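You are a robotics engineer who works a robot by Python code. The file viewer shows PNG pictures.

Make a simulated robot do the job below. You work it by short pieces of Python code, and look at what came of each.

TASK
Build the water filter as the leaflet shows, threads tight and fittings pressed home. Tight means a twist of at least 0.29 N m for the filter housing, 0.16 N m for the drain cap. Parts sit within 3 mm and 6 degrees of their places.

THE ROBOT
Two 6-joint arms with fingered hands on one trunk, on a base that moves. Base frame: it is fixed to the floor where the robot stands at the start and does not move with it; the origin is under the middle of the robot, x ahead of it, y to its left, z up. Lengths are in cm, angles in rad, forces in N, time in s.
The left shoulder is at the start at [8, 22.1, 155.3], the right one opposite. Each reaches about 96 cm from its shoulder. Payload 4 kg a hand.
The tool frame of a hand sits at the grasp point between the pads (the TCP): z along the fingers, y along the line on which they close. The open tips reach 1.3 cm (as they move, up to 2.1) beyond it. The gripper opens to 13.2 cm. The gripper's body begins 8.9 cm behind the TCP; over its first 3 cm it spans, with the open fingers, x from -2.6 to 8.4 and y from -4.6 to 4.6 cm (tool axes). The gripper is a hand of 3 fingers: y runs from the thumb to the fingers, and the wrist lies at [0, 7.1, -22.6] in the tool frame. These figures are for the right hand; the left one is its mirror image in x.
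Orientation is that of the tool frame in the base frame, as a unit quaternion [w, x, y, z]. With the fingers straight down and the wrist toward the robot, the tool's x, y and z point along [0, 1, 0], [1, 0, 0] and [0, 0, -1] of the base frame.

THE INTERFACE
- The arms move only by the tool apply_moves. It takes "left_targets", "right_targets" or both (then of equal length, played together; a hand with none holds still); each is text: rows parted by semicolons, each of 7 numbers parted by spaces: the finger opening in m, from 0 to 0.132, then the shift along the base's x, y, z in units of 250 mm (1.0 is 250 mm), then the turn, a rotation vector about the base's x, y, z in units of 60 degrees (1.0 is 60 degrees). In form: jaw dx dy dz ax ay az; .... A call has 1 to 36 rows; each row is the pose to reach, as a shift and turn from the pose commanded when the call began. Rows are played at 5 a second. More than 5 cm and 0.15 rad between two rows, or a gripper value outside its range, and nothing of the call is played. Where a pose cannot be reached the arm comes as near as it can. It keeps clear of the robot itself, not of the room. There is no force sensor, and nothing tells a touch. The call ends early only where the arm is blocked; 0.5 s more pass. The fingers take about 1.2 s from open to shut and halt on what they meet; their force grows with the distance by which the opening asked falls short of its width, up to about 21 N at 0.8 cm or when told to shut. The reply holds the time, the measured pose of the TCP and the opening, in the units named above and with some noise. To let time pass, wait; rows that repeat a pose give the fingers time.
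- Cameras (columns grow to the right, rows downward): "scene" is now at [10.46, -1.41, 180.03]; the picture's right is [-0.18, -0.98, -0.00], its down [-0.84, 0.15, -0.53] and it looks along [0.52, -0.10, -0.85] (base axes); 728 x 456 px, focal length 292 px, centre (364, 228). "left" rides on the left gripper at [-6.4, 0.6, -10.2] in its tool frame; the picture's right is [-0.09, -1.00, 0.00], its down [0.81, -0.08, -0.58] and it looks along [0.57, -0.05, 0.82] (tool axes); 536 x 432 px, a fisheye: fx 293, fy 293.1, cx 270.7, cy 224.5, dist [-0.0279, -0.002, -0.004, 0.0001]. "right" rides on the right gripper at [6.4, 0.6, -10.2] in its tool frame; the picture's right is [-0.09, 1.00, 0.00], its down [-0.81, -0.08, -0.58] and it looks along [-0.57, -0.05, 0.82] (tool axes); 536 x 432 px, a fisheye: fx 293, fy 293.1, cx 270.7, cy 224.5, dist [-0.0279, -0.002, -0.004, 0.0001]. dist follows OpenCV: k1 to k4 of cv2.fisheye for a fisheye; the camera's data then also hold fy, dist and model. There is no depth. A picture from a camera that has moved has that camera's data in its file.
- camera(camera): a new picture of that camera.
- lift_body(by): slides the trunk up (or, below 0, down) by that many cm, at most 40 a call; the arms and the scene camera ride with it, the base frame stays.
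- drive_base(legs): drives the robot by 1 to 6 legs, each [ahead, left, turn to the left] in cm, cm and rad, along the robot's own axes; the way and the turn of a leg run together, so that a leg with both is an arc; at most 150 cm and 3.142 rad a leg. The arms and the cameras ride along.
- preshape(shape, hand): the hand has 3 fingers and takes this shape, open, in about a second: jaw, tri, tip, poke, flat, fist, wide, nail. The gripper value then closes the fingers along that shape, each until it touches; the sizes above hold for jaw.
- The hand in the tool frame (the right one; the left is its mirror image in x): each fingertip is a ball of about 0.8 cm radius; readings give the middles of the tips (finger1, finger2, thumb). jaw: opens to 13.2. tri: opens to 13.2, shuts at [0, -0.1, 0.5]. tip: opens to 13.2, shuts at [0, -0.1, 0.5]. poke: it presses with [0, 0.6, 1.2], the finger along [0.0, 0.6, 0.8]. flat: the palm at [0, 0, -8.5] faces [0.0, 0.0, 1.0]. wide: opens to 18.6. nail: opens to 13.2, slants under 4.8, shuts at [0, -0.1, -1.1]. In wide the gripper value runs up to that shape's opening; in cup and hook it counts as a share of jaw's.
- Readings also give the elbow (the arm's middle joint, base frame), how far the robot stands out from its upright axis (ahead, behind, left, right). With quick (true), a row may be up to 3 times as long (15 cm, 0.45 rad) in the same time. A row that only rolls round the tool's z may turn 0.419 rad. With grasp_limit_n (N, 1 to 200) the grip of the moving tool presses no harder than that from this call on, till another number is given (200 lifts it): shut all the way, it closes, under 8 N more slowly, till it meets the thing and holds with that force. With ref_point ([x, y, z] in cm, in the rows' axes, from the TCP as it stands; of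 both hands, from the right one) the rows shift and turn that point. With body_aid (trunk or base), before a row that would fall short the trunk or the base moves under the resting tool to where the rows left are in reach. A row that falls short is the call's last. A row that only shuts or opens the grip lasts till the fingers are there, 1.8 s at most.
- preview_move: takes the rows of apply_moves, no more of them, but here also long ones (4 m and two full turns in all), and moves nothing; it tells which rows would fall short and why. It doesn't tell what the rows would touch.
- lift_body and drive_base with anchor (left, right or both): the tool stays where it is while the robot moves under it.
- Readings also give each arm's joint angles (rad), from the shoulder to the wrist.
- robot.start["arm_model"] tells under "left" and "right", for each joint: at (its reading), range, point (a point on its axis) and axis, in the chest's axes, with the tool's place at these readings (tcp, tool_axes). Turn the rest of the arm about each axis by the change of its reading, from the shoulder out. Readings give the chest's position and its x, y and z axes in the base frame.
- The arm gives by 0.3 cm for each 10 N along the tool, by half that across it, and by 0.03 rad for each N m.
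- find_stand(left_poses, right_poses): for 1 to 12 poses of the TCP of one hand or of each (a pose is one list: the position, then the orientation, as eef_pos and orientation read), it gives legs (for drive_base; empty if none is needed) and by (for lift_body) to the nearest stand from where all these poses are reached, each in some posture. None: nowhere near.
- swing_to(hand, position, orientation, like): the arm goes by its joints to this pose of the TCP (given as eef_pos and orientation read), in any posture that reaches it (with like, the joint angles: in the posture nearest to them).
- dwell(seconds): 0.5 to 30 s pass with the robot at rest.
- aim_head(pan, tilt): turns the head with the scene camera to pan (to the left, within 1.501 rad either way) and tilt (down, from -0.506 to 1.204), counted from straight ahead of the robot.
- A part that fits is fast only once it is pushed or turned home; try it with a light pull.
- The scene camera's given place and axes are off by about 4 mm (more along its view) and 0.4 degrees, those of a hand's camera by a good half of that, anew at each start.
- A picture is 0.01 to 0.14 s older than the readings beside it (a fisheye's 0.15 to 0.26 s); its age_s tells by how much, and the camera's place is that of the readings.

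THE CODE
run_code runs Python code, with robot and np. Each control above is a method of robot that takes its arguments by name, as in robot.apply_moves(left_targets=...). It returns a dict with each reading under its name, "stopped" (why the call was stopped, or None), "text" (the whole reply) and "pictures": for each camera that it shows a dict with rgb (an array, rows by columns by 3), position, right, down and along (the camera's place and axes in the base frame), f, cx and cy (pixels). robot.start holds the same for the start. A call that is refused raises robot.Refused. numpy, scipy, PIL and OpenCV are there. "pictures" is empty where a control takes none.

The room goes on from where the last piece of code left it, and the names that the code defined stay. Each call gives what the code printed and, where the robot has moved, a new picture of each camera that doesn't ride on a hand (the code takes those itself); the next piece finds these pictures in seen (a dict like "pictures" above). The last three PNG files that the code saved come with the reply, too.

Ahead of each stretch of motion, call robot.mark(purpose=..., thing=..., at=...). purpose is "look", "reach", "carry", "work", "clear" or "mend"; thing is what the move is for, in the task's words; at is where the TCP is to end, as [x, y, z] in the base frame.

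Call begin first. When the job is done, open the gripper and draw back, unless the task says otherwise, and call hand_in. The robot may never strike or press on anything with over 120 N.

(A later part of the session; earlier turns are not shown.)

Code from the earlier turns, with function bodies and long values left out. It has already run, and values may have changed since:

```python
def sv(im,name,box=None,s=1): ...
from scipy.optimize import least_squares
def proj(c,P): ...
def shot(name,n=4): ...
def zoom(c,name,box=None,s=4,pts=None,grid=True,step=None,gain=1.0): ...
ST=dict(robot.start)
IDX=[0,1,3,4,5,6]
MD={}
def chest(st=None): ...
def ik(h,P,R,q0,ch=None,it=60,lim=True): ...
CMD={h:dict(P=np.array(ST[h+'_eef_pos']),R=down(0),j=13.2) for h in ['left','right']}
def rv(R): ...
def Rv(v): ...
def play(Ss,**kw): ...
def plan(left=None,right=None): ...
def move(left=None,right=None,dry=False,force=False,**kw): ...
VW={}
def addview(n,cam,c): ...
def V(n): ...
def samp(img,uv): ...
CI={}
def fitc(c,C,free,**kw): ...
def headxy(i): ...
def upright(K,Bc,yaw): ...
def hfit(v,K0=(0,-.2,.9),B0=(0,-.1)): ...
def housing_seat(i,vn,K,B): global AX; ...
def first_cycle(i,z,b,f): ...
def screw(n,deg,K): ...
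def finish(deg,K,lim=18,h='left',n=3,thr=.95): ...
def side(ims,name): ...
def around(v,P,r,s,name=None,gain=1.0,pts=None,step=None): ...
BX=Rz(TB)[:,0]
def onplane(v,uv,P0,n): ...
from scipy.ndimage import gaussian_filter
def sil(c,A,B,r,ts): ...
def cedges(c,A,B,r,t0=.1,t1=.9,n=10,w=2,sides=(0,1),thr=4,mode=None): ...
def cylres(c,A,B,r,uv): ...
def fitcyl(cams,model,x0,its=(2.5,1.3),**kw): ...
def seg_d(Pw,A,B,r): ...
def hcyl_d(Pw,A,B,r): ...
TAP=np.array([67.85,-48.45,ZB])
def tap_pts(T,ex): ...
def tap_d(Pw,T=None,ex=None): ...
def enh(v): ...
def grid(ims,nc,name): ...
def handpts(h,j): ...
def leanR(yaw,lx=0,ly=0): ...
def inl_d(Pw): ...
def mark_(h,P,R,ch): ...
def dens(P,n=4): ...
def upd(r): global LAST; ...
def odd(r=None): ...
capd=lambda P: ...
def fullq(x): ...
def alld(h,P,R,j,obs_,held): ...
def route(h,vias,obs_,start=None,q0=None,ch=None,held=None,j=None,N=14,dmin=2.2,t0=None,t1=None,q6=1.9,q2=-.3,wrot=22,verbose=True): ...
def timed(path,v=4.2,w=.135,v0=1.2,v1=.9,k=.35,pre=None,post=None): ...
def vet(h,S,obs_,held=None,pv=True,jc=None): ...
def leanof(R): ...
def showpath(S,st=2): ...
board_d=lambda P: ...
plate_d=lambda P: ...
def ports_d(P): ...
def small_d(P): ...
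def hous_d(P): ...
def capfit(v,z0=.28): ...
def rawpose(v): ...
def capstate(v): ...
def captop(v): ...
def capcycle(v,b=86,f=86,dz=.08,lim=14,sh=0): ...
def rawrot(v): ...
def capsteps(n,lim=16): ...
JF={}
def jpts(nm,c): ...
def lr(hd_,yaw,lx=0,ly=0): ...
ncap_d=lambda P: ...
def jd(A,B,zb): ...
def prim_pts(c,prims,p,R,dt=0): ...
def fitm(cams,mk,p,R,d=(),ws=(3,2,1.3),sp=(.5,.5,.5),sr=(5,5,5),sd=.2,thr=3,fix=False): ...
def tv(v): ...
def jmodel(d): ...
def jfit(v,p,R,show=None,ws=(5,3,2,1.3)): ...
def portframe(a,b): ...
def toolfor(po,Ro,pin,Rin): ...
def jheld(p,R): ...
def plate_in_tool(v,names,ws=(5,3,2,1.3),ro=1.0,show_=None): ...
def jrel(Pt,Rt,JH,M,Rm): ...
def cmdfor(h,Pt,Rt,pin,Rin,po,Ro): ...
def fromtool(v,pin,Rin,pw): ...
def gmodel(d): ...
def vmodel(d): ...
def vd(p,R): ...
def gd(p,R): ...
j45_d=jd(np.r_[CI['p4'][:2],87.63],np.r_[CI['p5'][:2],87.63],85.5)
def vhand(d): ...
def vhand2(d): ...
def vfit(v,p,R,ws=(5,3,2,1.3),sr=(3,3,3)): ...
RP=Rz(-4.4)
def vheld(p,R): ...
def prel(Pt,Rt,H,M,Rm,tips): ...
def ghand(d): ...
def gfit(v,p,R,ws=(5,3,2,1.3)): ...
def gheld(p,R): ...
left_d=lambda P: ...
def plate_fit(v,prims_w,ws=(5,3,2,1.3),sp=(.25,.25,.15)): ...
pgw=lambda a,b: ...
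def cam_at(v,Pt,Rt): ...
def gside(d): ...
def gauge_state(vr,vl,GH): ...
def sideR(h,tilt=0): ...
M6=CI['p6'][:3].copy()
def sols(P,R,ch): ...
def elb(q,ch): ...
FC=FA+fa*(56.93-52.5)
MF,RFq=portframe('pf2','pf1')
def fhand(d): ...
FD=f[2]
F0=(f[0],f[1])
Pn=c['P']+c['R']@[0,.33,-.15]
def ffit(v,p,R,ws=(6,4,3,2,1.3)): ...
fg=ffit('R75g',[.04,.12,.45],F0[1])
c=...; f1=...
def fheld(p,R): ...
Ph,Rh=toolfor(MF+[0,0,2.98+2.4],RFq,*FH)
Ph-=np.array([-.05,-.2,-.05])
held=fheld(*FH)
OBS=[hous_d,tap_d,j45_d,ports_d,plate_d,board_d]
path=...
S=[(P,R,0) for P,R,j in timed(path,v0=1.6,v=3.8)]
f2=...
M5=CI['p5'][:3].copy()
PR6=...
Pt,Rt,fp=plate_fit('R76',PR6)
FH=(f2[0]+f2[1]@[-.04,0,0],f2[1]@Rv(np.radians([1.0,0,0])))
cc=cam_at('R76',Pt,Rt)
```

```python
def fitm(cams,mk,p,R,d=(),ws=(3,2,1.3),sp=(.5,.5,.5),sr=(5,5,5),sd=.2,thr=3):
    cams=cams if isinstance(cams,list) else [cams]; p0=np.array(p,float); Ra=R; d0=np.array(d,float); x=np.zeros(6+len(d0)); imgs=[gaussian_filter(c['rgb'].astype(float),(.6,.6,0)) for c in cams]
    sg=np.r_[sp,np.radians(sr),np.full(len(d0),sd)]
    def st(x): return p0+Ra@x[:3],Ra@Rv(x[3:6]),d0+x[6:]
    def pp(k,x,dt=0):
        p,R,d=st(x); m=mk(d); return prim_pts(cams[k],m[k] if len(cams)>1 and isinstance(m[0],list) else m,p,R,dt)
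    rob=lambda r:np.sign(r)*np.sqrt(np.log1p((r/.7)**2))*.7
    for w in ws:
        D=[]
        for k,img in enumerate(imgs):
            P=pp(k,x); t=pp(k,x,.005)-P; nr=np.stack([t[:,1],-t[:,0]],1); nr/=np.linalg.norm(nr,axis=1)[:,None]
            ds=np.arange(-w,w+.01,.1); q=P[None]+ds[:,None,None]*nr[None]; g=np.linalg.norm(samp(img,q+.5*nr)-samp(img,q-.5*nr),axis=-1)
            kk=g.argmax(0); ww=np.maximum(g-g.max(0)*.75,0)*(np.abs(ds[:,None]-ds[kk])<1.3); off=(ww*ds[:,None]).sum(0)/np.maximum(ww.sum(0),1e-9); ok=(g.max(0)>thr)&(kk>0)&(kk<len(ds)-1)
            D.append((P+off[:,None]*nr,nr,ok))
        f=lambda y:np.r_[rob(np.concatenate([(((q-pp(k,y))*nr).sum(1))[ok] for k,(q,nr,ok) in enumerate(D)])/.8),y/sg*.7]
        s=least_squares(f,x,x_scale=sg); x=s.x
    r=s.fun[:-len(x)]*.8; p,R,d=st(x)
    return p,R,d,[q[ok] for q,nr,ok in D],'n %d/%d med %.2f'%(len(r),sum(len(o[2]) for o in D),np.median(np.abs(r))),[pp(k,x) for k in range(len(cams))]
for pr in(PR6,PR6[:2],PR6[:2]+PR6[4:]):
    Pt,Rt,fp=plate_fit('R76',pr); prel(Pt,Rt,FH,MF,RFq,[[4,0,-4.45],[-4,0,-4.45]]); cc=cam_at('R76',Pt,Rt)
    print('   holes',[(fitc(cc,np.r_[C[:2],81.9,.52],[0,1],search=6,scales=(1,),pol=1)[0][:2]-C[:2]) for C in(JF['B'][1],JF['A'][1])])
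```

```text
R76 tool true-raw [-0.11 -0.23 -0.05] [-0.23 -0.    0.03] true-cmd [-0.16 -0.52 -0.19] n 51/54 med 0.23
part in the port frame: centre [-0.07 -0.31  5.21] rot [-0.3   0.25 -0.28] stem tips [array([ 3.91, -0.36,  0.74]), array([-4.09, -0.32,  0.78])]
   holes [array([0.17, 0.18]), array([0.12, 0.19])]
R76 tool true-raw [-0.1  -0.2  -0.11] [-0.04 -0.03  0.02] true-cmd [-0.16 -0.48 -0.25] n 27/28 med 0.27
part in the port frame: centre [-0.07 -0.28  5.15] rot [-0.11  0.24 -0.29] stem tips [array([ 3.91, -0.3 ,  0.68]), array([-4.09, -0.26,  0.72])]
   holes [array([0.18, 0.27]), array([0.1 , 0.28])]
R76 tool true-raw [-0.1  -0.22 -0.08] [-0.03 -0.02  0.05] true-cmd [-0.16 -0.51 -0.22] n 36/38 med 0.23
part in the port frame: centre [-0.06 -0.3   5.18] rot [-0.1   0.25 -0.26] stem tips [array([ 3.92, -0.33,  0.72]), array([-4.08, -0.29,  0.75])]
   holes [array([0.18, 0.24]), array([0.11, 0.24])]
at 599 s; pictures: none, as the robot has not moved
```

```python
Pt,Rt,fp=plate_fit('R76',PR6)
P1,R1=cmdfor('right',Pt+[-.02,0,.04],Rt,*FH,MF+[0,0,2.98],RFq); print(P1,leanof(R1),CMD['right']['P'])
S=plan(right=[dict(P=P1+[0,0,1.95],R=R1,v=.45,w=.05,b=.5),dict(P=P1+[0,0,.95],v=.4)])['right']; vet('right',S,[hous_d],pv=False,jc=3.6); play({'right':S}); print(odd())
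addview('R77','right',shot('right',6)); f3=ffit('R77',*f2[:2]); Pt2,Rt2,fp=plate_fit('R77',PR6); prel(Pt2,Rt2,(f3[0],FH[1]),MF,RFq,[[4,0,-4.45],[-4,0,-4.45]]); print(rawpose('R77')[0]-CMD['right']['P'],rawpose('R76')[0])
```

```text
R76 tool true-raw [-0.11 -0.23 -0.05] [-0.23 -0.    0.03] true-cmd [-0.16 -0.52 -0.19] n 51/54 med 0.23
[ 60.47 -24.92  89.1 ] [ -1.92 -23.24] [ 60.36 -25.22  91.37]
5 rows; q2 min -0.09 q4 min 1.72 |q6| max 1.61 q7 -1.77..-1.75 err 0.000 clear [1.27]
right at [ 60.36 -25.18  90.39] off [-0.11 -0.26  0.34] rot off deg [ 0.26  0.24 -0.03] grip 3.63 q [ 0.14 -0.09  1.73 -0.28 -1.59 -1.77]
[]
R77 [-0.01  0.08  0.44] rot [0.   0.21 0.02] n 64/70 med 0.12
R77 tool true-raw [-0.03  0.01 -0.04] [-0.17  0.02  0.03] true-cmd [-0.02 -0.31  0.27] n 52/54 med 0.17
part in the port frame: centre [0.17 0.22 4.44] rot [0.14 0.02 0.19] stem tips [array([ 4.17,  0.25, -0.01]), array([-3.83,  0.22, -0.01])]
[ 0.   -0.32  0.31] [ 60.3  -25.51  91.23]
at 600 s; pictures: scene
```

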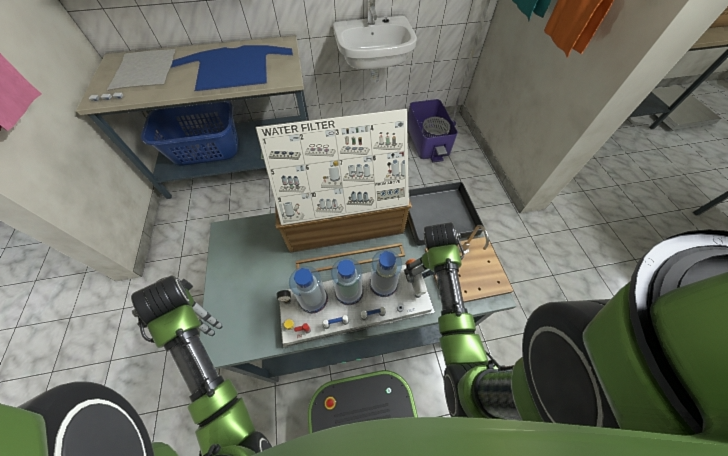

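```python
import inspect
print(FD,PR6)
addview('R78','right',shot('right',6))
from PIL import Image
Image.fromarray(VW['R78'][1]['rgb']).resize((1072,864),Image.LANCZOS).save('a.png')
```

```text
[ 1.99  2.96 -5.82 -5.3   1.4   5.16] [('cir', array([ 53.63, -17.65,  85.51]), 0.5, (0, 360), 14), ('cir', array([ 53.63, -17.65,  85.51]), 1.03, (0, 360), 14), ('cir', array([ 53.63, -17.65,  83.9 ]), 1.03, (200, 330), 8), ('cir', array([ 54.09, -11.67,  83.9 ]), 1.03, (200, 330), 8), ('cyl', array([ 54.09, -11.67,  85.9 ]), array([ 54.09, -11.67,  87.9 ]), 0.9, 0, 5), ('cyl', array([ 54.09, -11.67,  85.9 ]), array([ 54.09, -11.67,  87.9 ]), 0.9, 1, 5)]
at 600 s; pictures: a.png
```

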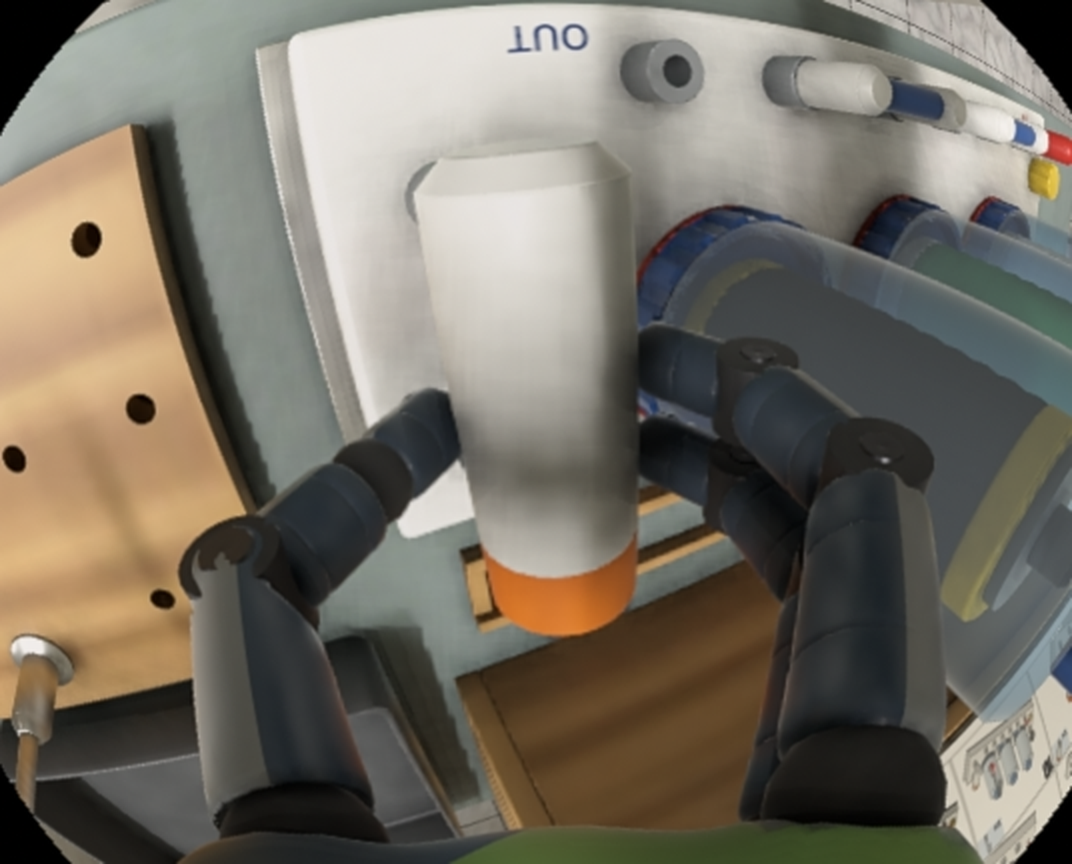

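```python
Pt,Rt,f=plate_fit('R78',PR6)
ff=ffit('R78',FH[0],FH[1])
prel(Pt,Rt,FH,MF,RFq,[[4,0,-4.45],[-4,0,-4.45]])
prel(Pt,Rt,(ff[0],ff[1]),MF,RFq,[[4,0,-4.45],[-4,0,-4.45]])
print(CI['pf1'],CI['pf2'],MF)
c=shot('scene',6); addview('S13','scene',c)
pts=proj(c,np.array([CI['pf1'][:3],CI['pf2'][:3],CI['p6'][:3]]))
around(c,MF,(40,40),10,'a.png',pts=pts)
sv(c,'b.png',s=1.5)
```

```text
R78 tool true-raw [-0.03  0.01 -0.04] [-0.17  0.02  0.03] true-cmd [-0.02 -0.31  0.27] n 52/54 med 0.18
R78 [-0.01  0.08  0.44] rot [1.   0.19 0.01] n 65/70 med 0.13
part in the port frame: centre [0.14 0.22 4.35] rot [0.14 0.02 0.19] stem tips [array([ 4.14,  0.24, -0.1 ]), array([-3.86,  0.21, -0.1 ])]
part in the port frame: centre [0.17 0.22 4.43] rot [0.14 0.26 0.27] stem tips [array([ 4.15,  0.25, -0.03]), array([-3.85,  0.22,  0.  ])]
[ 56.29 -24.89  85.51   0.48] [ 64.29 -25.49  85.5    0.48] [ 60.29 -25.19  85.51]
at 600 s; pictures: a.png, b.png
```

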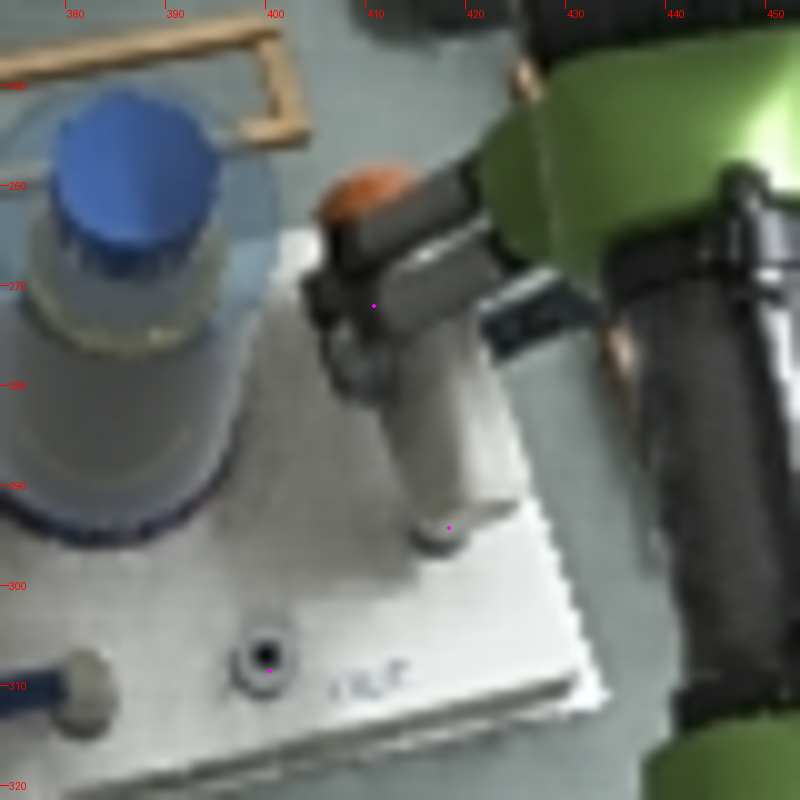

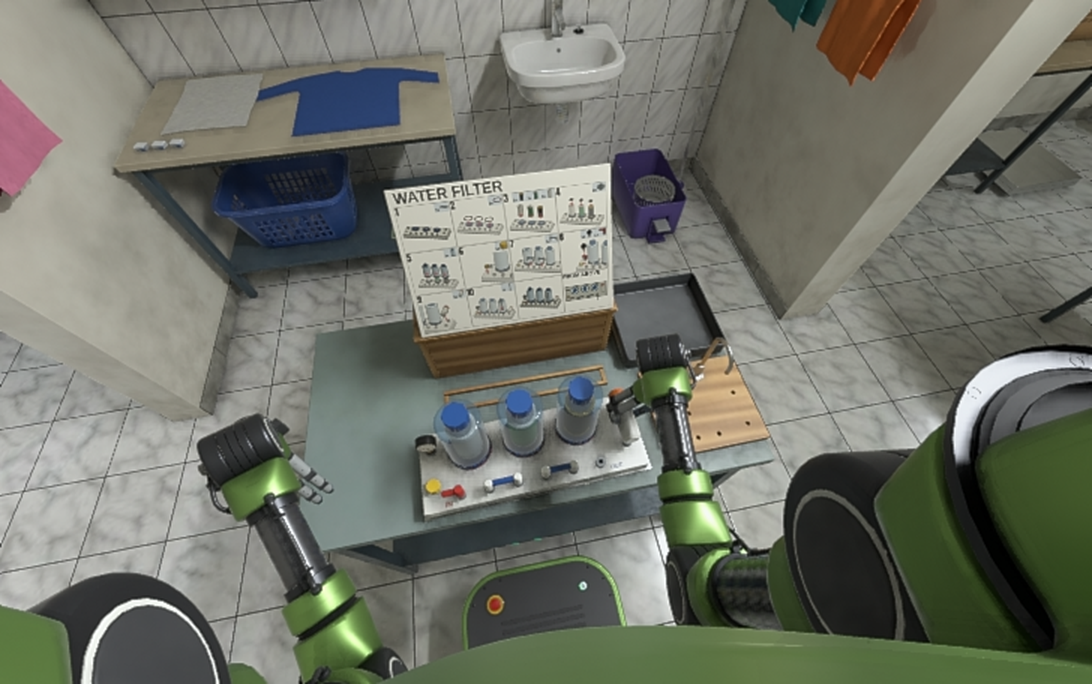

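```python
robot.mark(purpose='mend',thing='inline filter',at=[60.33,-25.14,90.8])
move(right=[dict(P=CMD['right']['P']+[0,0,.6],n=1.5,b=1),dict(P=np.array([60.33,-25.14,90.8]),n=1.5)])
print(odd())
addview('R79','right',shot('right',8))
Pt,Rt,f=plate_fit('R79',PR6)
ff=ffit('R79',FH[0],FH[1])
prel(Pt,Rt,FH,MF,RFq,[[4,0,-4.45],[-4,0,-4.45]])
prel(Pt,Rt,(ff[0],ff[1]),MF,RFq,[[4,0,-4.45],[-4,0,-4.45]])
c=tv('R79'); zoom(c,'a.png',(180,0,480,340),3.5,pts=np.vstack([f[5][0],ff[5][0]]))
```

```text
right at [ 60.44 -25.31  90.76] off [ 0.11 -0.17 -0.04] rot off deg [ 0.15  0.38 -0.12] grip 3.59 q [ 0.14 -0.09  1.75 -0.28 -1.6  -1.77]
[]
R79 tool true-raw [ 0.1   0.03 -0.02] [-0.18 -0.01  0.04] true-cmd [-0.   -0.27 -0.24] n 52/54 med 0.19
R79 [-0.02  0.06  0.5 ] rot [ 1.   -0.47 -0.22] n 63/70 med 0.22
part in the port frame: centre [0.04 0.02 4.6 ] rot [0.25 0.25 0.2 ] stem tips [array([4.02, 0.06, 0.13]), array([-3.98,  0.03,  0.17])]
part in the port frame: centre [0.08 0.04 4.62] rot [ 0.25 -0.17  0.06] stem tips [array([4.09, 0.06, 0.19]), array([-3.91,  0.05,  0.16])]
at 602 s; pictures: scene, a.png
```

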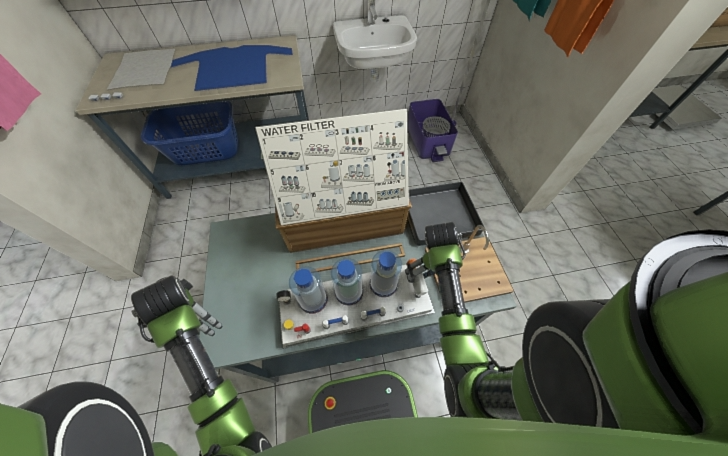

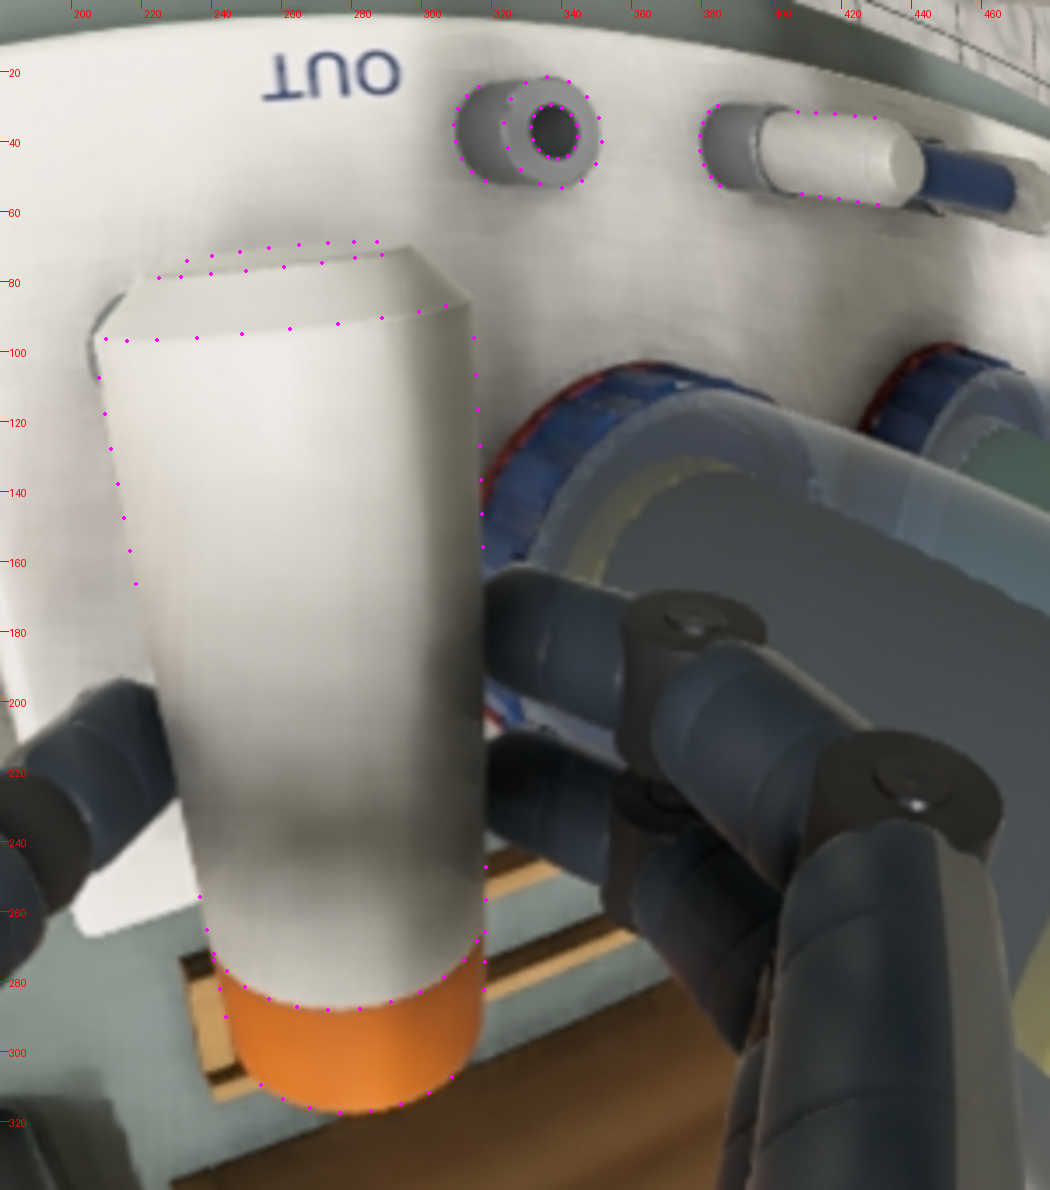

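```python
robot.mark(purpose='carry',thing='inline filter',at=[60.29,-25.18,89.1])
move(right=[dict(P=np.array([60.29,-25.18,90.05]),v=.4)])
print(odd())
addview('R80','right',shot('right',8))
Pt,Rt,f=plate_fit('R80',PR6)
ff=ffit('R80',FH[0],FH[1])
prel(Pt,Rt,FH,MF,RFq,[[4,0,-4.45],[-4,0,-4.45]])
prel(Pt,Rt,(ff[0],ff[1]),MF,RFq,[[4,0,-4.45],[-4,0,-4.45]])
```

```text
right at [ 60.28 -25.36  89.91] off [-0.01 -0.18 -0.14] rot off deg [ 0.15  0.38 -0.12] grip 3.59 q [ 0.15 -0.09  1.72 -0.28 -1.58 -1.77]
[]
R80 tool true-raw [-0.06  0.02 -0.03] [-0.19  0.02  0.01] true-cmd [-0.05 -0.34 -0.12] n 52/54 med 0.20
R80 [-0.02  0.08  0.49] rot [ 1.   -0.11 -0.21] n 61/70 med 0.20
part in the port frame: centre [-0.04 -0.09  3.97] rot [0.24 0.17 0.21] stem tips [array([ 3.95, -0.06, -0.49]), array([-4.05, -0.09, -0.47])]
part in the port frame: centre [-0.01 -0.07  4.  ] rot [0.24 0.11 0.08] stem tips [array([ 3.99, -0.04, -0.45]), array([-4.01, -0.05, -0.44])]
at 603 s; pictures: scene
```

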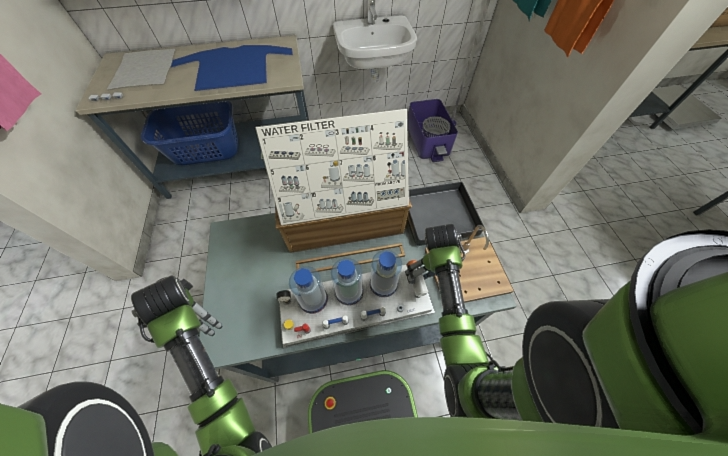

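```python
robot.mark(purpose='work',thing='inline filter',at=[60.31,-25.14,88.9])
move(right=[dict(P=np.array([60.31,-25.14,88.4]),v=.35)],grasp_limit_n=20)
print(odd())
addview('R81','right',shot('right',8))
Pt,Rt,f=plate_fit('R81',PR6)
ff=ffit('R81',FH[0],FH[1])
prel(Pt,Rt,FH,MF,RFq,[[4,0,-4.45],[-4,0,-4.45]])
prel(Pt,Rt,(ff[0],ff[1]),MF,RFq,[[4,0,-4.45],[-4,0,-4.45]])
c=tv('R81'); zoom(c,'a.png',(130,0,480,340),3,pts=np.vstack([f[5][0],ff[5][0]]))
```

```text
right at [ 60.37 -25.56  88.92] off [ 0.06 -0.42  0.52] rot off deg [ 0.26  0.35 -0.01] grip 3.66 q [ 0.15 -0.09  1.69 -0.28 -1.54 -1.76]
[]
R81 tool true-raw [-0.06  0.05 -0.03] [-0.27 -0.    0.02] true-cmd [-0.03 -0.37  0.43] n 53/54 med 0.25
R81 [0.   0.21 0.34] rot [ 1.    0.42 -0.17] n 66/70 med 0.16
part in the port frame: centre [-0.   -0.07  2.87] rot [ 0.18 -0.    0.22] stem tips [array([ 4.  , -0.04, -1.58]), array([-4.  , -0.07, -1.58])]
part in the port frame: centre [0.01 0.01 3.1 ] rot [0.18 0.47 0.12] stem tips [array([ 3.98,  0.03, -1.38]), array([-4.02,  0.02, -1.32])]
at 605 s; pictures: scene, a.png
```

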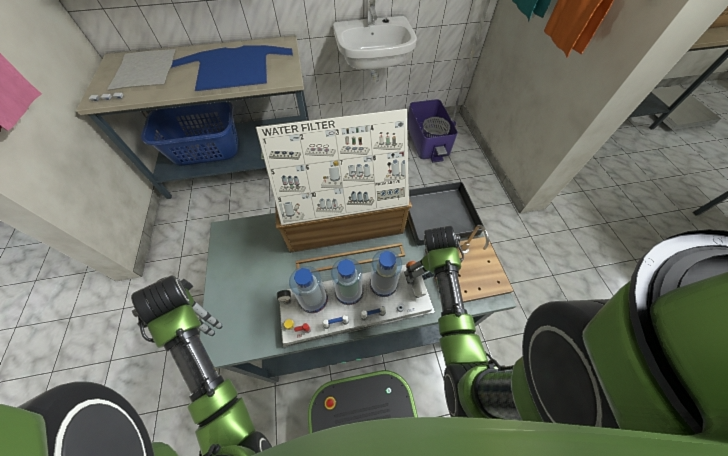

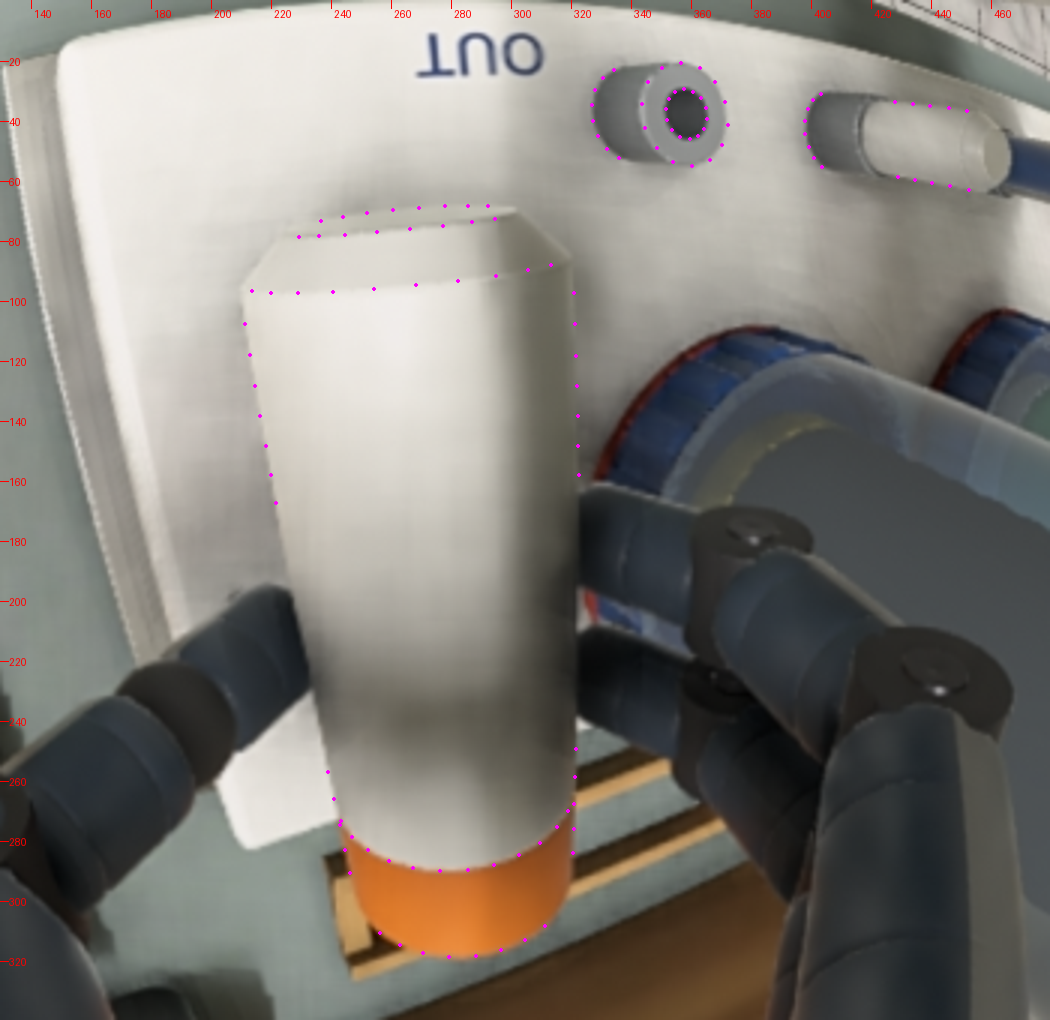

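```python
move(right=[dict(P=np.array([60.31,-25.16,89.4]),v=.4)])
print(odd())
addview('R82','right',shot('right',8))
Pt,Rt,f=plate_fit('R82',PR6)
ff=ffit('R82',FH[0],FH[1])
prel(Pt,Rt,FH,MF,RFq,[[4,0,-4.45],[-4,0,-4.45]])
prel(Pt,Rt,(ff[0],ff[1]),MF,RFq,[[4,0,-4.45],[-4,0,-4.45]])
print([robot.camera(camera='right')['right_eef_pos'] for i in range(4)])
```

```text
right at [ 60.15 -25.3   89.13] off [-0.16 -0.14 -0.27] rot off deg [ 0.    0.05 -0.19] grip 3.54 q [ 0.14 -0.09  1.71 -0.29 -1.55 -1.76]
[]
R82 tool true-raw [-0.25  0.09  0.03] [-0.21  0.01  0.07] true-cmd [-0.05 -0.26 -0.36] n 53/54 med 0.22
R82 [-0.01  0.08  0.49] rot [ 1.   0.4 -0.2] n 65/70 med 0.19
part in the port frame: centre [-0.03  0.01  3.07] rot [-0.18 -0.06  0.12] stem tips [array([ 3.97,  0.  , -1.37]), array([-4.03, -0.01, -1.38])]
part in the port frame: centre [-0.    0.03  3.11] rot [-0.18  0.4  -0.01] stem tips [array([ 3.97,  0.02, -1.37]), array([-4.03,  0.02, -1.31])]
Traceback (most recent call last):
  File "code215", line 8, in <module>
    print([robot.camera(camera='right')['right_eef_pos'] for i in range(4)])
           ~~~~~~~~~~~~~~~~~~~~~~~~~~~~^^^^^^^^^^^^^^^^^
KeyError: 'right_eef_pos'
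at 607 s; pictures: scene
```

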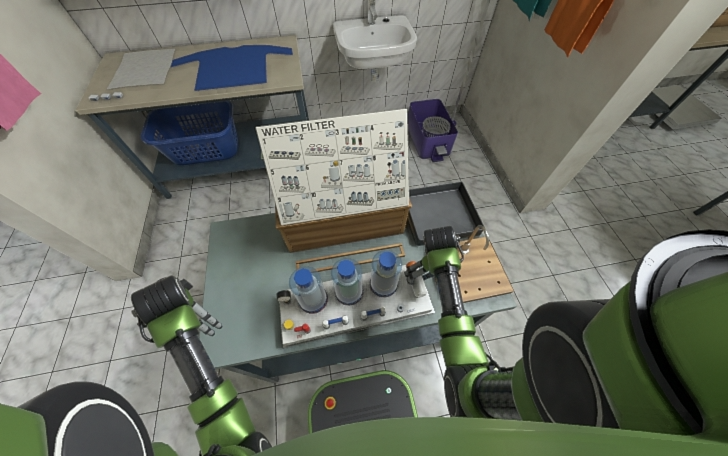

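```python
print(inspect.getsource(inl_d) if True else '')
g=globals()
ks=[k for k in g if not k.startswith('_') and not callable(g[k]) and not inspect.ismodule(g[k])]
for k in ks[-70:]:
    s=repr(g[k]).replace('\n',' ')
    print(k, s[:150])
```

```text
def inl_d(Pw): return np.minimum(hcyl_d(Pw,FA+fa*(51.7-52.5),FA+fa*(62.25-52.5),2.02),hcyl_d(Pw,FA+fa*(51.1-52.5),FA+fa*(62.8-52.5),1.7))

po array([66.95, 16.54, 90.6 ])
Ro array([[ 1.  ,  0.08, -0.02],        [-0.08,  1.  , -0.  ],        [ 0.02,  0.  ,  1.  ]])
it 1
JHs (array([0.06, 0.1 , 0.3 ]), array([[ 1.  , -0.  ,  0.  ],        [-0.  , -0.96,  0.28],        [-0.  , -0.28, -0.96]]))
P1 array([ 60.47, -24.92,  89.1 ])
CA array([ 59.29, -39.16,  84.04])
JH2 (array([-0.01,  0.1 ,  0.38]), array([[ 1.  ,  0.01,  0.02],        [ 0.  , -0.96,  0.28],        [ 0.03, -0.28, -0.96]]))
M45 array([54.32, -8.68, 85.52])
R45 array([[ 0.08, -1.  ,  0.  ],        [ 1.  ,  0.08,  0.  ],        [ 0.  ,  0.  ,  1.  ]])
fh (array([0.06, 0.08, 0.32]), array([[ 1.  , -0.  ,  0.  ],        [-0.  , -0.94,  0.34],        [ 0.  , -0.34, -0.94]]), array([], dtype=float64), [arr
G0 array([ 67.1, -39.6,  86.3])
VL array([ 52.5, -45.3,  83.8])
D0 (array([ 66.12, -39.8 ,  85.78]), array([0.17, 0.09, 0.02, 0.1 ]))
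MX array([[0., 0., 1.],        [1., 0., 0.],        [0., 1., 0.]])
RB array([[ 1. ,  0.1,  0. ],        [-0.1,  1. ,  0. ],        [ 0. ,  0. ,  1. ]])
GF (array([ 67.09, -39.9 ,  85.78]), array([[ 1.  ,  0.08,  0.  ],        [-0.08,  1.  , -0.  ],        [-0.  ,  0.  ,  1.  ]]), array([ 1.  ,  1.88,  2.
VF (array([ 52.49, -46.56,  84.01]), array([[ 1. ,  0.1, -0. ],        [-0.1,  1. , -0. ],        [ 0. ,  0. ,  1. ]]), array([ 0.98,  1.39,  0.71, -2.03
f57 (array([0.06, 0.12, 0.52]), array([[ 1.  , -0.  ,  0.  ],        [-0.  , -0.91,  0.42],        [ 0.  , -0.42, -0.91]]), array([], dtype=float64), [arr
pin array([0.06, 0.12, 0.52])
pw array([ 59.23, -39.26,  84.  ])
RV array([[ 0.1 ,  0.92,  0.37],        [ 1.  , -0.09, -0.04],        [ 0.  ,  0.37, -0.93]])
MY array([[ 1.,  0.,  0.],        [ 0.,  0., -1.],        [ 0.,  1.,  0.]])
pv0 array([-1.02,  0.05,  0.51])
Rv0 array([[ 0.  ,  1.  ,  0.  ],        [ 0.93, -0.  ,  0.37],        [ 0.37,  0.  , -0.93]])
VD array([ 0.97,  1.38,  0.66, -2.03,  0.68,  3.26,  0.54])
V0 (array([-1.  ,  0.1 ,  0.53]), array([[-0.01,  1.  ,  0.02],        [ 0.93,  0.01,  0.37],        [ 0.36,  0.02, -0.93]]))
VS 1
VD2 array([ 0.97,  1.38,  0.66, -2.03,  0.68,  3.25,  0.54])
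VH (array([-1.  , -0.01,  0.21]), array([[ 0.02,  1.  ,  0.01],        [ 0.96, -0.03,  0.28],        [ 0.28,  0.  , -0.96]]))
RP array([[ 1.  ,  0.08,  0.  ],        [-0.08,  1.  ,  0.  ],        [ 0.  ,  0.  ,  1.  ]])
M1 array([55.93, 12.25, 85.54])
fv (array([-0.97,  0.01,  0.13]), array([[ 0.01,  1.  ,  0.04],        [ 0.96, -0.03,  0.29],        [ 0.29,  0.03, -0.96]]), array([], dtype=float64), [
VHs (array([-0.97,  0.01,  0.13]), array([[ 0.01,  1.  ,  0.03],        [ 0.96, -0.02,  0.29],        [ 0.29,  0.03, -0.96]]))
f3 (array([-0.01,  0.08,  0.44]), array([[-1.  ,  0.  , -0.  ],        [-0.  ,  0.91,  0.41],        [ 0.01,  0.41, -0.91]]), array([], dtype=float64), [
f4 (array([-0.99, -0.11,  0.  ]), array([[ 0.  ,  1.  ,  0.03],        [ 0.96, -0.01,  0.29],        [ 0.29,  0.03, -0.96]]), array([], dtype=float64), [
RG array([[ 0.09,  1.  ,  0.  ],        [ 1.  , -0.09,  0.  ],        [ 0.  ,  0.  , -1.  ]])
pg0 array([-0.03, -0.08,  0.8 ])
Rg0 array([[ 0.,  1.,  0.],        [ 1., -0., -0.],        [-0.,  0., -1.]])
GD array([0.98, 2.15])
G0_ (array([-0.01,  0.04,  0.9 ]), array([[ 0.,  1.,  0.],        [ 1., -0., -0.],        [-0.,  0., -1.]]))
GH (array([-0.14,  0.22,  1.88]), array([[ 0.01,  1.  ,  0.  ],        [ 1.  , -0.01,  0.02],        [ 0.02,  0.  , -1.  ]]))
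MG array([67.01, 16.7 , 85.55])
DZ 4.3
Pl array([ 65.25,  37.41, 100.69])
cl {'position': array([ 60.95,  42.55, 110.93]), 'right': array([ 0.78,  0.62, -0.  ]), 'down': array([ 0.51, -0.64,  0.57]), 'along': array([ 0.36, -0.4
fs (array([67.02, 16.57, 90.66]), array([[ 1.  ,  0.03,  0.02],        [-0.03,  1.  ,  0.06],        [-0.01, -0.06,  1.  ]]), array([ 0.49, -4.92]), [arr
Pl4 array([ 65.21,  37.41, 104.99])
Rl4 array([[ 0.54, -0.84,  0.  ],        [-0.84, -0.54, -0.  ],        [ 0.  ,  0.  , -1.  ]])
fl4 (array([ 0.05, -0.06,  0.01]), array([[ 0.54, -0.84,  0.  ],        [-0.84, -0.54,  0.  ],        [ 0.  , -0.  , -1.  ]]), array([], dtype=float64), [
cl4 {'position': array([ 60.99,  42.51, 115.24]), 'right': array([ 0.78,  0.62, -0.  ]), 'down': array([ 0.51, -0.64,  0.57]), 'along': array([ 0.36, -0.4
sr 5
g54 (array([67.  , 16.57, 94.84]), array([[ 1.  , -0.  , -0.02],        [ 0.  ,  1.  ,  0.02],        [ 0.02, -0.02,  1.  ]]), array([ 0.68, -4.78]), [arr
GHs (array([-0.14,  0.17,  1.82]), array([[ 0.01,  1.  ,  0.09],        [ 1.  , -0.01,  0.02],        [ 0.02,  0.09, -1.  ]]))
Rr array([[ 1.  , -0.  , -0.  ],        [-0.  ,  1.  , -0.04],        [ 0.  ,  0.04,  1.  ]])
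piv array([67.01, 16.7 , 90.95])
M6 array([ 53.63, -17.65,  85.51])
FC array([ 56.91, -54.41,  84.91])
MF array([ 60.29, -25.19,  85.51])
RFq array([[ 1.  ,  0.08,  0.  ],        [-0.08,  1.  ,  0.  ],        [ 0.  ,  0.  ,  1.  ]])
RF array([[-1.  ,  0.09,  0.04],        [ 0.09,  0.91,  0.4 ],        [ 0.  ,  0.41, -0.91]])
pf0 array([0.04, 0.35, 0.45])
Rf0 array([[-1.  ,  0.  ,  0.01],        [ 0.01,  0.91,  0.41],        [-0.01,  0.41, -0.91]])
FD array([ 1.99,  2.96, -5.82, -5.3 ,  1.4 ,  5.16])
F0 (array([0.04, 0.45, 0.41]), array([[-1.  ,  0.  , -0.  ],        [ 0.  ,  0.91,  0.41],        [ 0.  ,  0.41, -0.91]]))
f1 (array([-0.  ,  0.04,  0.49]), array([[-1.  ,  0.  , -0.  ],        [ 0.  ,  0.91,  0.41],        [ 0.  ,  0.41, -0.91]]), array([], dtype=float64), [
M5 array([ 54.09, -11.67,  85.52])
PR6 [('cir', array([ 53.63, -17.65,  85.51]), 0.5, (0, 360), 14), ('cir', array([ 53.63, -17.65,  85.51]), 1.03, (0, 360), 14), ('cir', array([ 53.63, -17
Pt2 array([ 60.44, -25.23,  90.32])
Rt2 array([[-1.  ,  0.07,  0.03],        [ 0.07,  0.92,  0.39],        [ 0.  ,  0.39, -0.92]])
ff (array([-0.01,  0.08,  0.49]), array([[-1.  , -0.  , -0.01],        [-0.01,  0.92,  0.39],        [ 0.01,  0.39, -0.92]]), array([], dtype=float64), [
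at 607 s; pictures: none, as the robot has not moved
```

```python
move(right=[dict(P=np.array([60.31,-25.16,89.58]),v=.4)])
addview('R83','right',shot('right',8))
Pt,Rt,f=plate_fit('R83',PR6)
ff=ffit('R83',FH[0],FH[1])
prel(Pt,Rt,(ff[0],ff[1]),MF,RFq,[[4,0,-4.45],[-4,0,-4.45]])
```

```text
right at [ 60.15 -25.29  89.16] off [-0.16 -0.13 -0.42] rot off deg [ 0.    0.16 -0.16] grip 3.54 q [ 0.14 -0.09  1.71 -0.29 -1.55 -1.76]
R83 tool true-raw [-0.23  0.08 -0.02] [-0.23 -0.01  0.05] true-cmd [-0.05 -0.25 -0.55] n 53/54 med 0.22
R83 [-0.01  0.07  0.5 ] rot [ 1.    0.49 -0.15] n 66/70 med 0.16
part in the port frame: centre [0.   0.03 3.09] rot [-0.22  0.53  0.01] stem tips [array([ 3.96,  0.01, -1.39]), array([-4.04,  0.01, -1.32])]
at 607 s; pictures: scene
```

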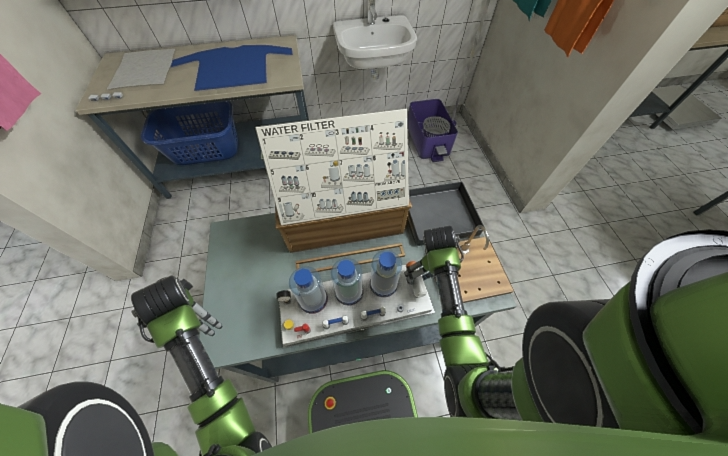

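```python
print(TAP,BX,[headxy(i) for i in (1,2,3)], MD['right']['rng'])
ims=[around(v,TAP+[-2,0,9],(75,95),3.2) for v in ['R30','R67','R74']]
side(ims,'a.png')
```

```text
[ 67.85 -48.45  81.7 ] [ 1.  -0.1  0. ] [array([65.18,  8.52]), array([64.24, -3.44]), array([ 63.33, -15.41])] [[-1.87  1.87]
 [-1.15  2.16]
 [ 0.    0.  ]
 [ 0.03  2.57]
 [-2.86  2.86]
 [-2.01  2.01]
 [-3.    3.  ]]
at 607 s; pictures: a.png
```

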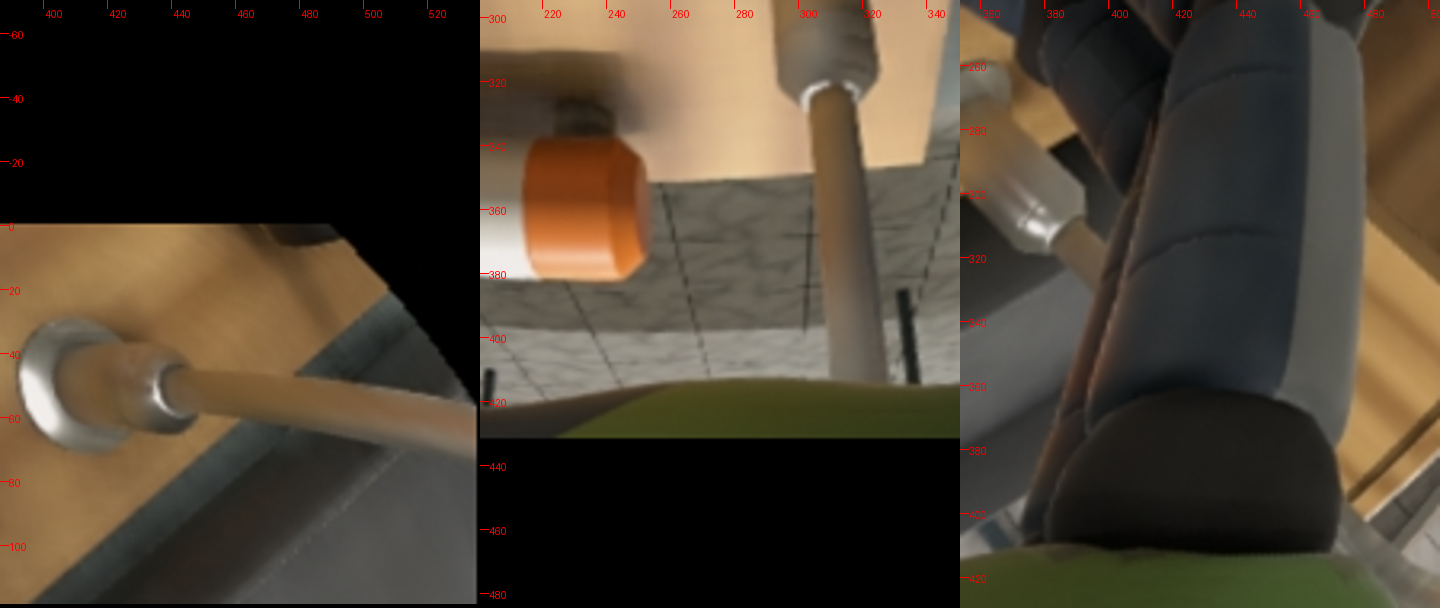

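```python
fx=RFq[:,0]; FCn=MF+[0,0,3.1]
inl2_d=lambda Pw: np.minimum(hcyl_d(Pw,FCn-5.3*fx,FCn+5.3*fx,2.02),hcyl_d(Pw,FCn-5.85*fx,FCn+5.85*fx,1.7))
TAP6=np.array([M6[0],M6[1],TAP[2]+3.7]); PX=RP[:,0]
tap6_d=lambda Pw: tap_d(Pw,TAP6,PX)
ch=chest(); ZG=89.6
for h in [-25,-30,-35,-40,-45,-50]:
    Rp=sideR(h-5.5); Rq=sideR(h-4.4); Pp=np.array([TAP[0],TAP[1],ZG]); Pq=np.array([M6[0],M6[1],ZG+3.7])
    qa,ea=ik('right',Pp,Rp,fullq([.6,.02,.8,-.84,.93,2.15]),ch); qb,eb=ik('right',Pq,Rq,fullq([-1.19,-.43,1.37,1.31,1.24,.67]),ch)
    qc,ec=ik('right',Pp-7*Rp[:,2],Rp,qa,ch); qd,ed=ik('right',Pq-7*Rq[:,2],Rq,qb,ch)
    print(h,'pick',qa[IDX],'%.3f'%ea,'elb',elb(qa,ch),'clear',alld('right',Pp,Rp,5,[tap_d,board_d,inl2_d,plate_d],None), 'pre',qc[IDX],alld('right',Pp-5*Rp[:,2],Rp,5,[tap_d],None))
    print('   place',qb[IDX],'%.3f'%eb,'elb',elb(qb,ch),'clear',alld('right',Pq,Rq,4,[tap6_d,hous_d,j45_d,inl2_d],None),'back',qd[IDX],'%.3f'%ed)
```

```text
-25 pick [ 0.8   0.14  0.65 -1.21  1.23  2.3 ] 0.000 elb [ 13.8  -28.38 -36.55] clear [1.57 2.75 9.86 9.1 ] pre [ 0.91 -0.07  0.9  -1.31  1.29  2.37] [2.99]
   place [-1.07 -0.53  1.38  0.98  1.    0.9 ] 0.000 elb [  0.08 -35.84 -34.2 ] clear [1.11 2.5  3.69 3.54] back [-1.87 -0.49  1.37  1.57  1.57  0.69] 0.000
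-30 pick [ 0.74  0.09  0.71 -1.1   1.13  2.27] 0.000 elb [ 12.95 -26.92 -36.91] clear [1.57 2.63 8.76 8.11] pre [ 0.82 -0.11  0.95 -1.18  1.16  2.33] [2.86]
   place [-1.15 -0.49  1.37  1.13  1.1   0.8 ] 0.000 elb [  1.71 -35.16 -34.78] clear [1.11 2.31 3.65 3.71] back [-1.77 -0.44  1.35  1.56  1.56  0.66] 0.000
-35 pick [ 0.68  0.06  0.76 -0.97  1.03  2.22] 0.000 elb [ 12.34 -25.82 -37.12] clear [1.57 2.5  7.55 6.58] pre [ 0.71 -0.14  0.98 -1.01  1.04  2.25] [2.82]
   place [-1.19 -0.45  1.35  1.24  1.18  0.74] 0.000 elb [  2.72 -34.01 -35.34] clear [1.11 2.15 3.62 3.9 ] back [-1.68 -0.39  1.32  1.56  1.56  0.64] 0.000
-40 pick [ 0.61  0.04  0.78 -0.82  0.94  2.14] 0.000 elb [ 11.96 -25.04 -37.25] clear [1.57 2.39 6.05 4.93] pre [ 0.59 -0.16  0.99 -0.81  0.91  2.14] [2.87]
   place [-1.2  -0.41  1.33  1.31  1.24  0.69] 0.000 elb [  3.42 -32.63 -35.87] clear [1.11 2.01 3.6  4.1 ] back [-1.61 -0.34  1.29  1.57  1.57  0.62] 0.000
-45 pick [ 0.54  0.03  0.79 -0.64  0.86  2.03] 0.000 elb [ 11.84 -24.51 -37.3 ] clear [1.57 2.34 4.52 3.28] pre [ 0.46 -0.16  0.99 -0.55  0.81  1.97] [3.01]
   place [-1.19 -0.36  1.3   1.37  1.31  0.66] 0.000 elb [  3.99 -31.11 -36.35] clear [1.11 1.89 3.6  4.31] back [-1.54 -0.28  1.25  1.58  1.58  0.6 ] 0.000
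-50 pick [ 0.46  0.03  0.79 -0.44  0.79  1.89] 0.000 elb [ 12.03 -24.2  -37.3 ] clear [1.57 2.07 2.74 1.88] pre [ 0.34 -0.15  0.98 -0.27  0.75  1.77] [3.21]
   place [-1.18 -0.32  1.28  1.42  1.36  0.63] 0.000 elb [  4.51 -29.51 -36.76] clear [1.11 1.71 3.61 4.52] back [-1.48 -0.23  1.21  1.6   1.61  0.59] 0.000
at 607 s; pictures: none, as the robot has not moved
```

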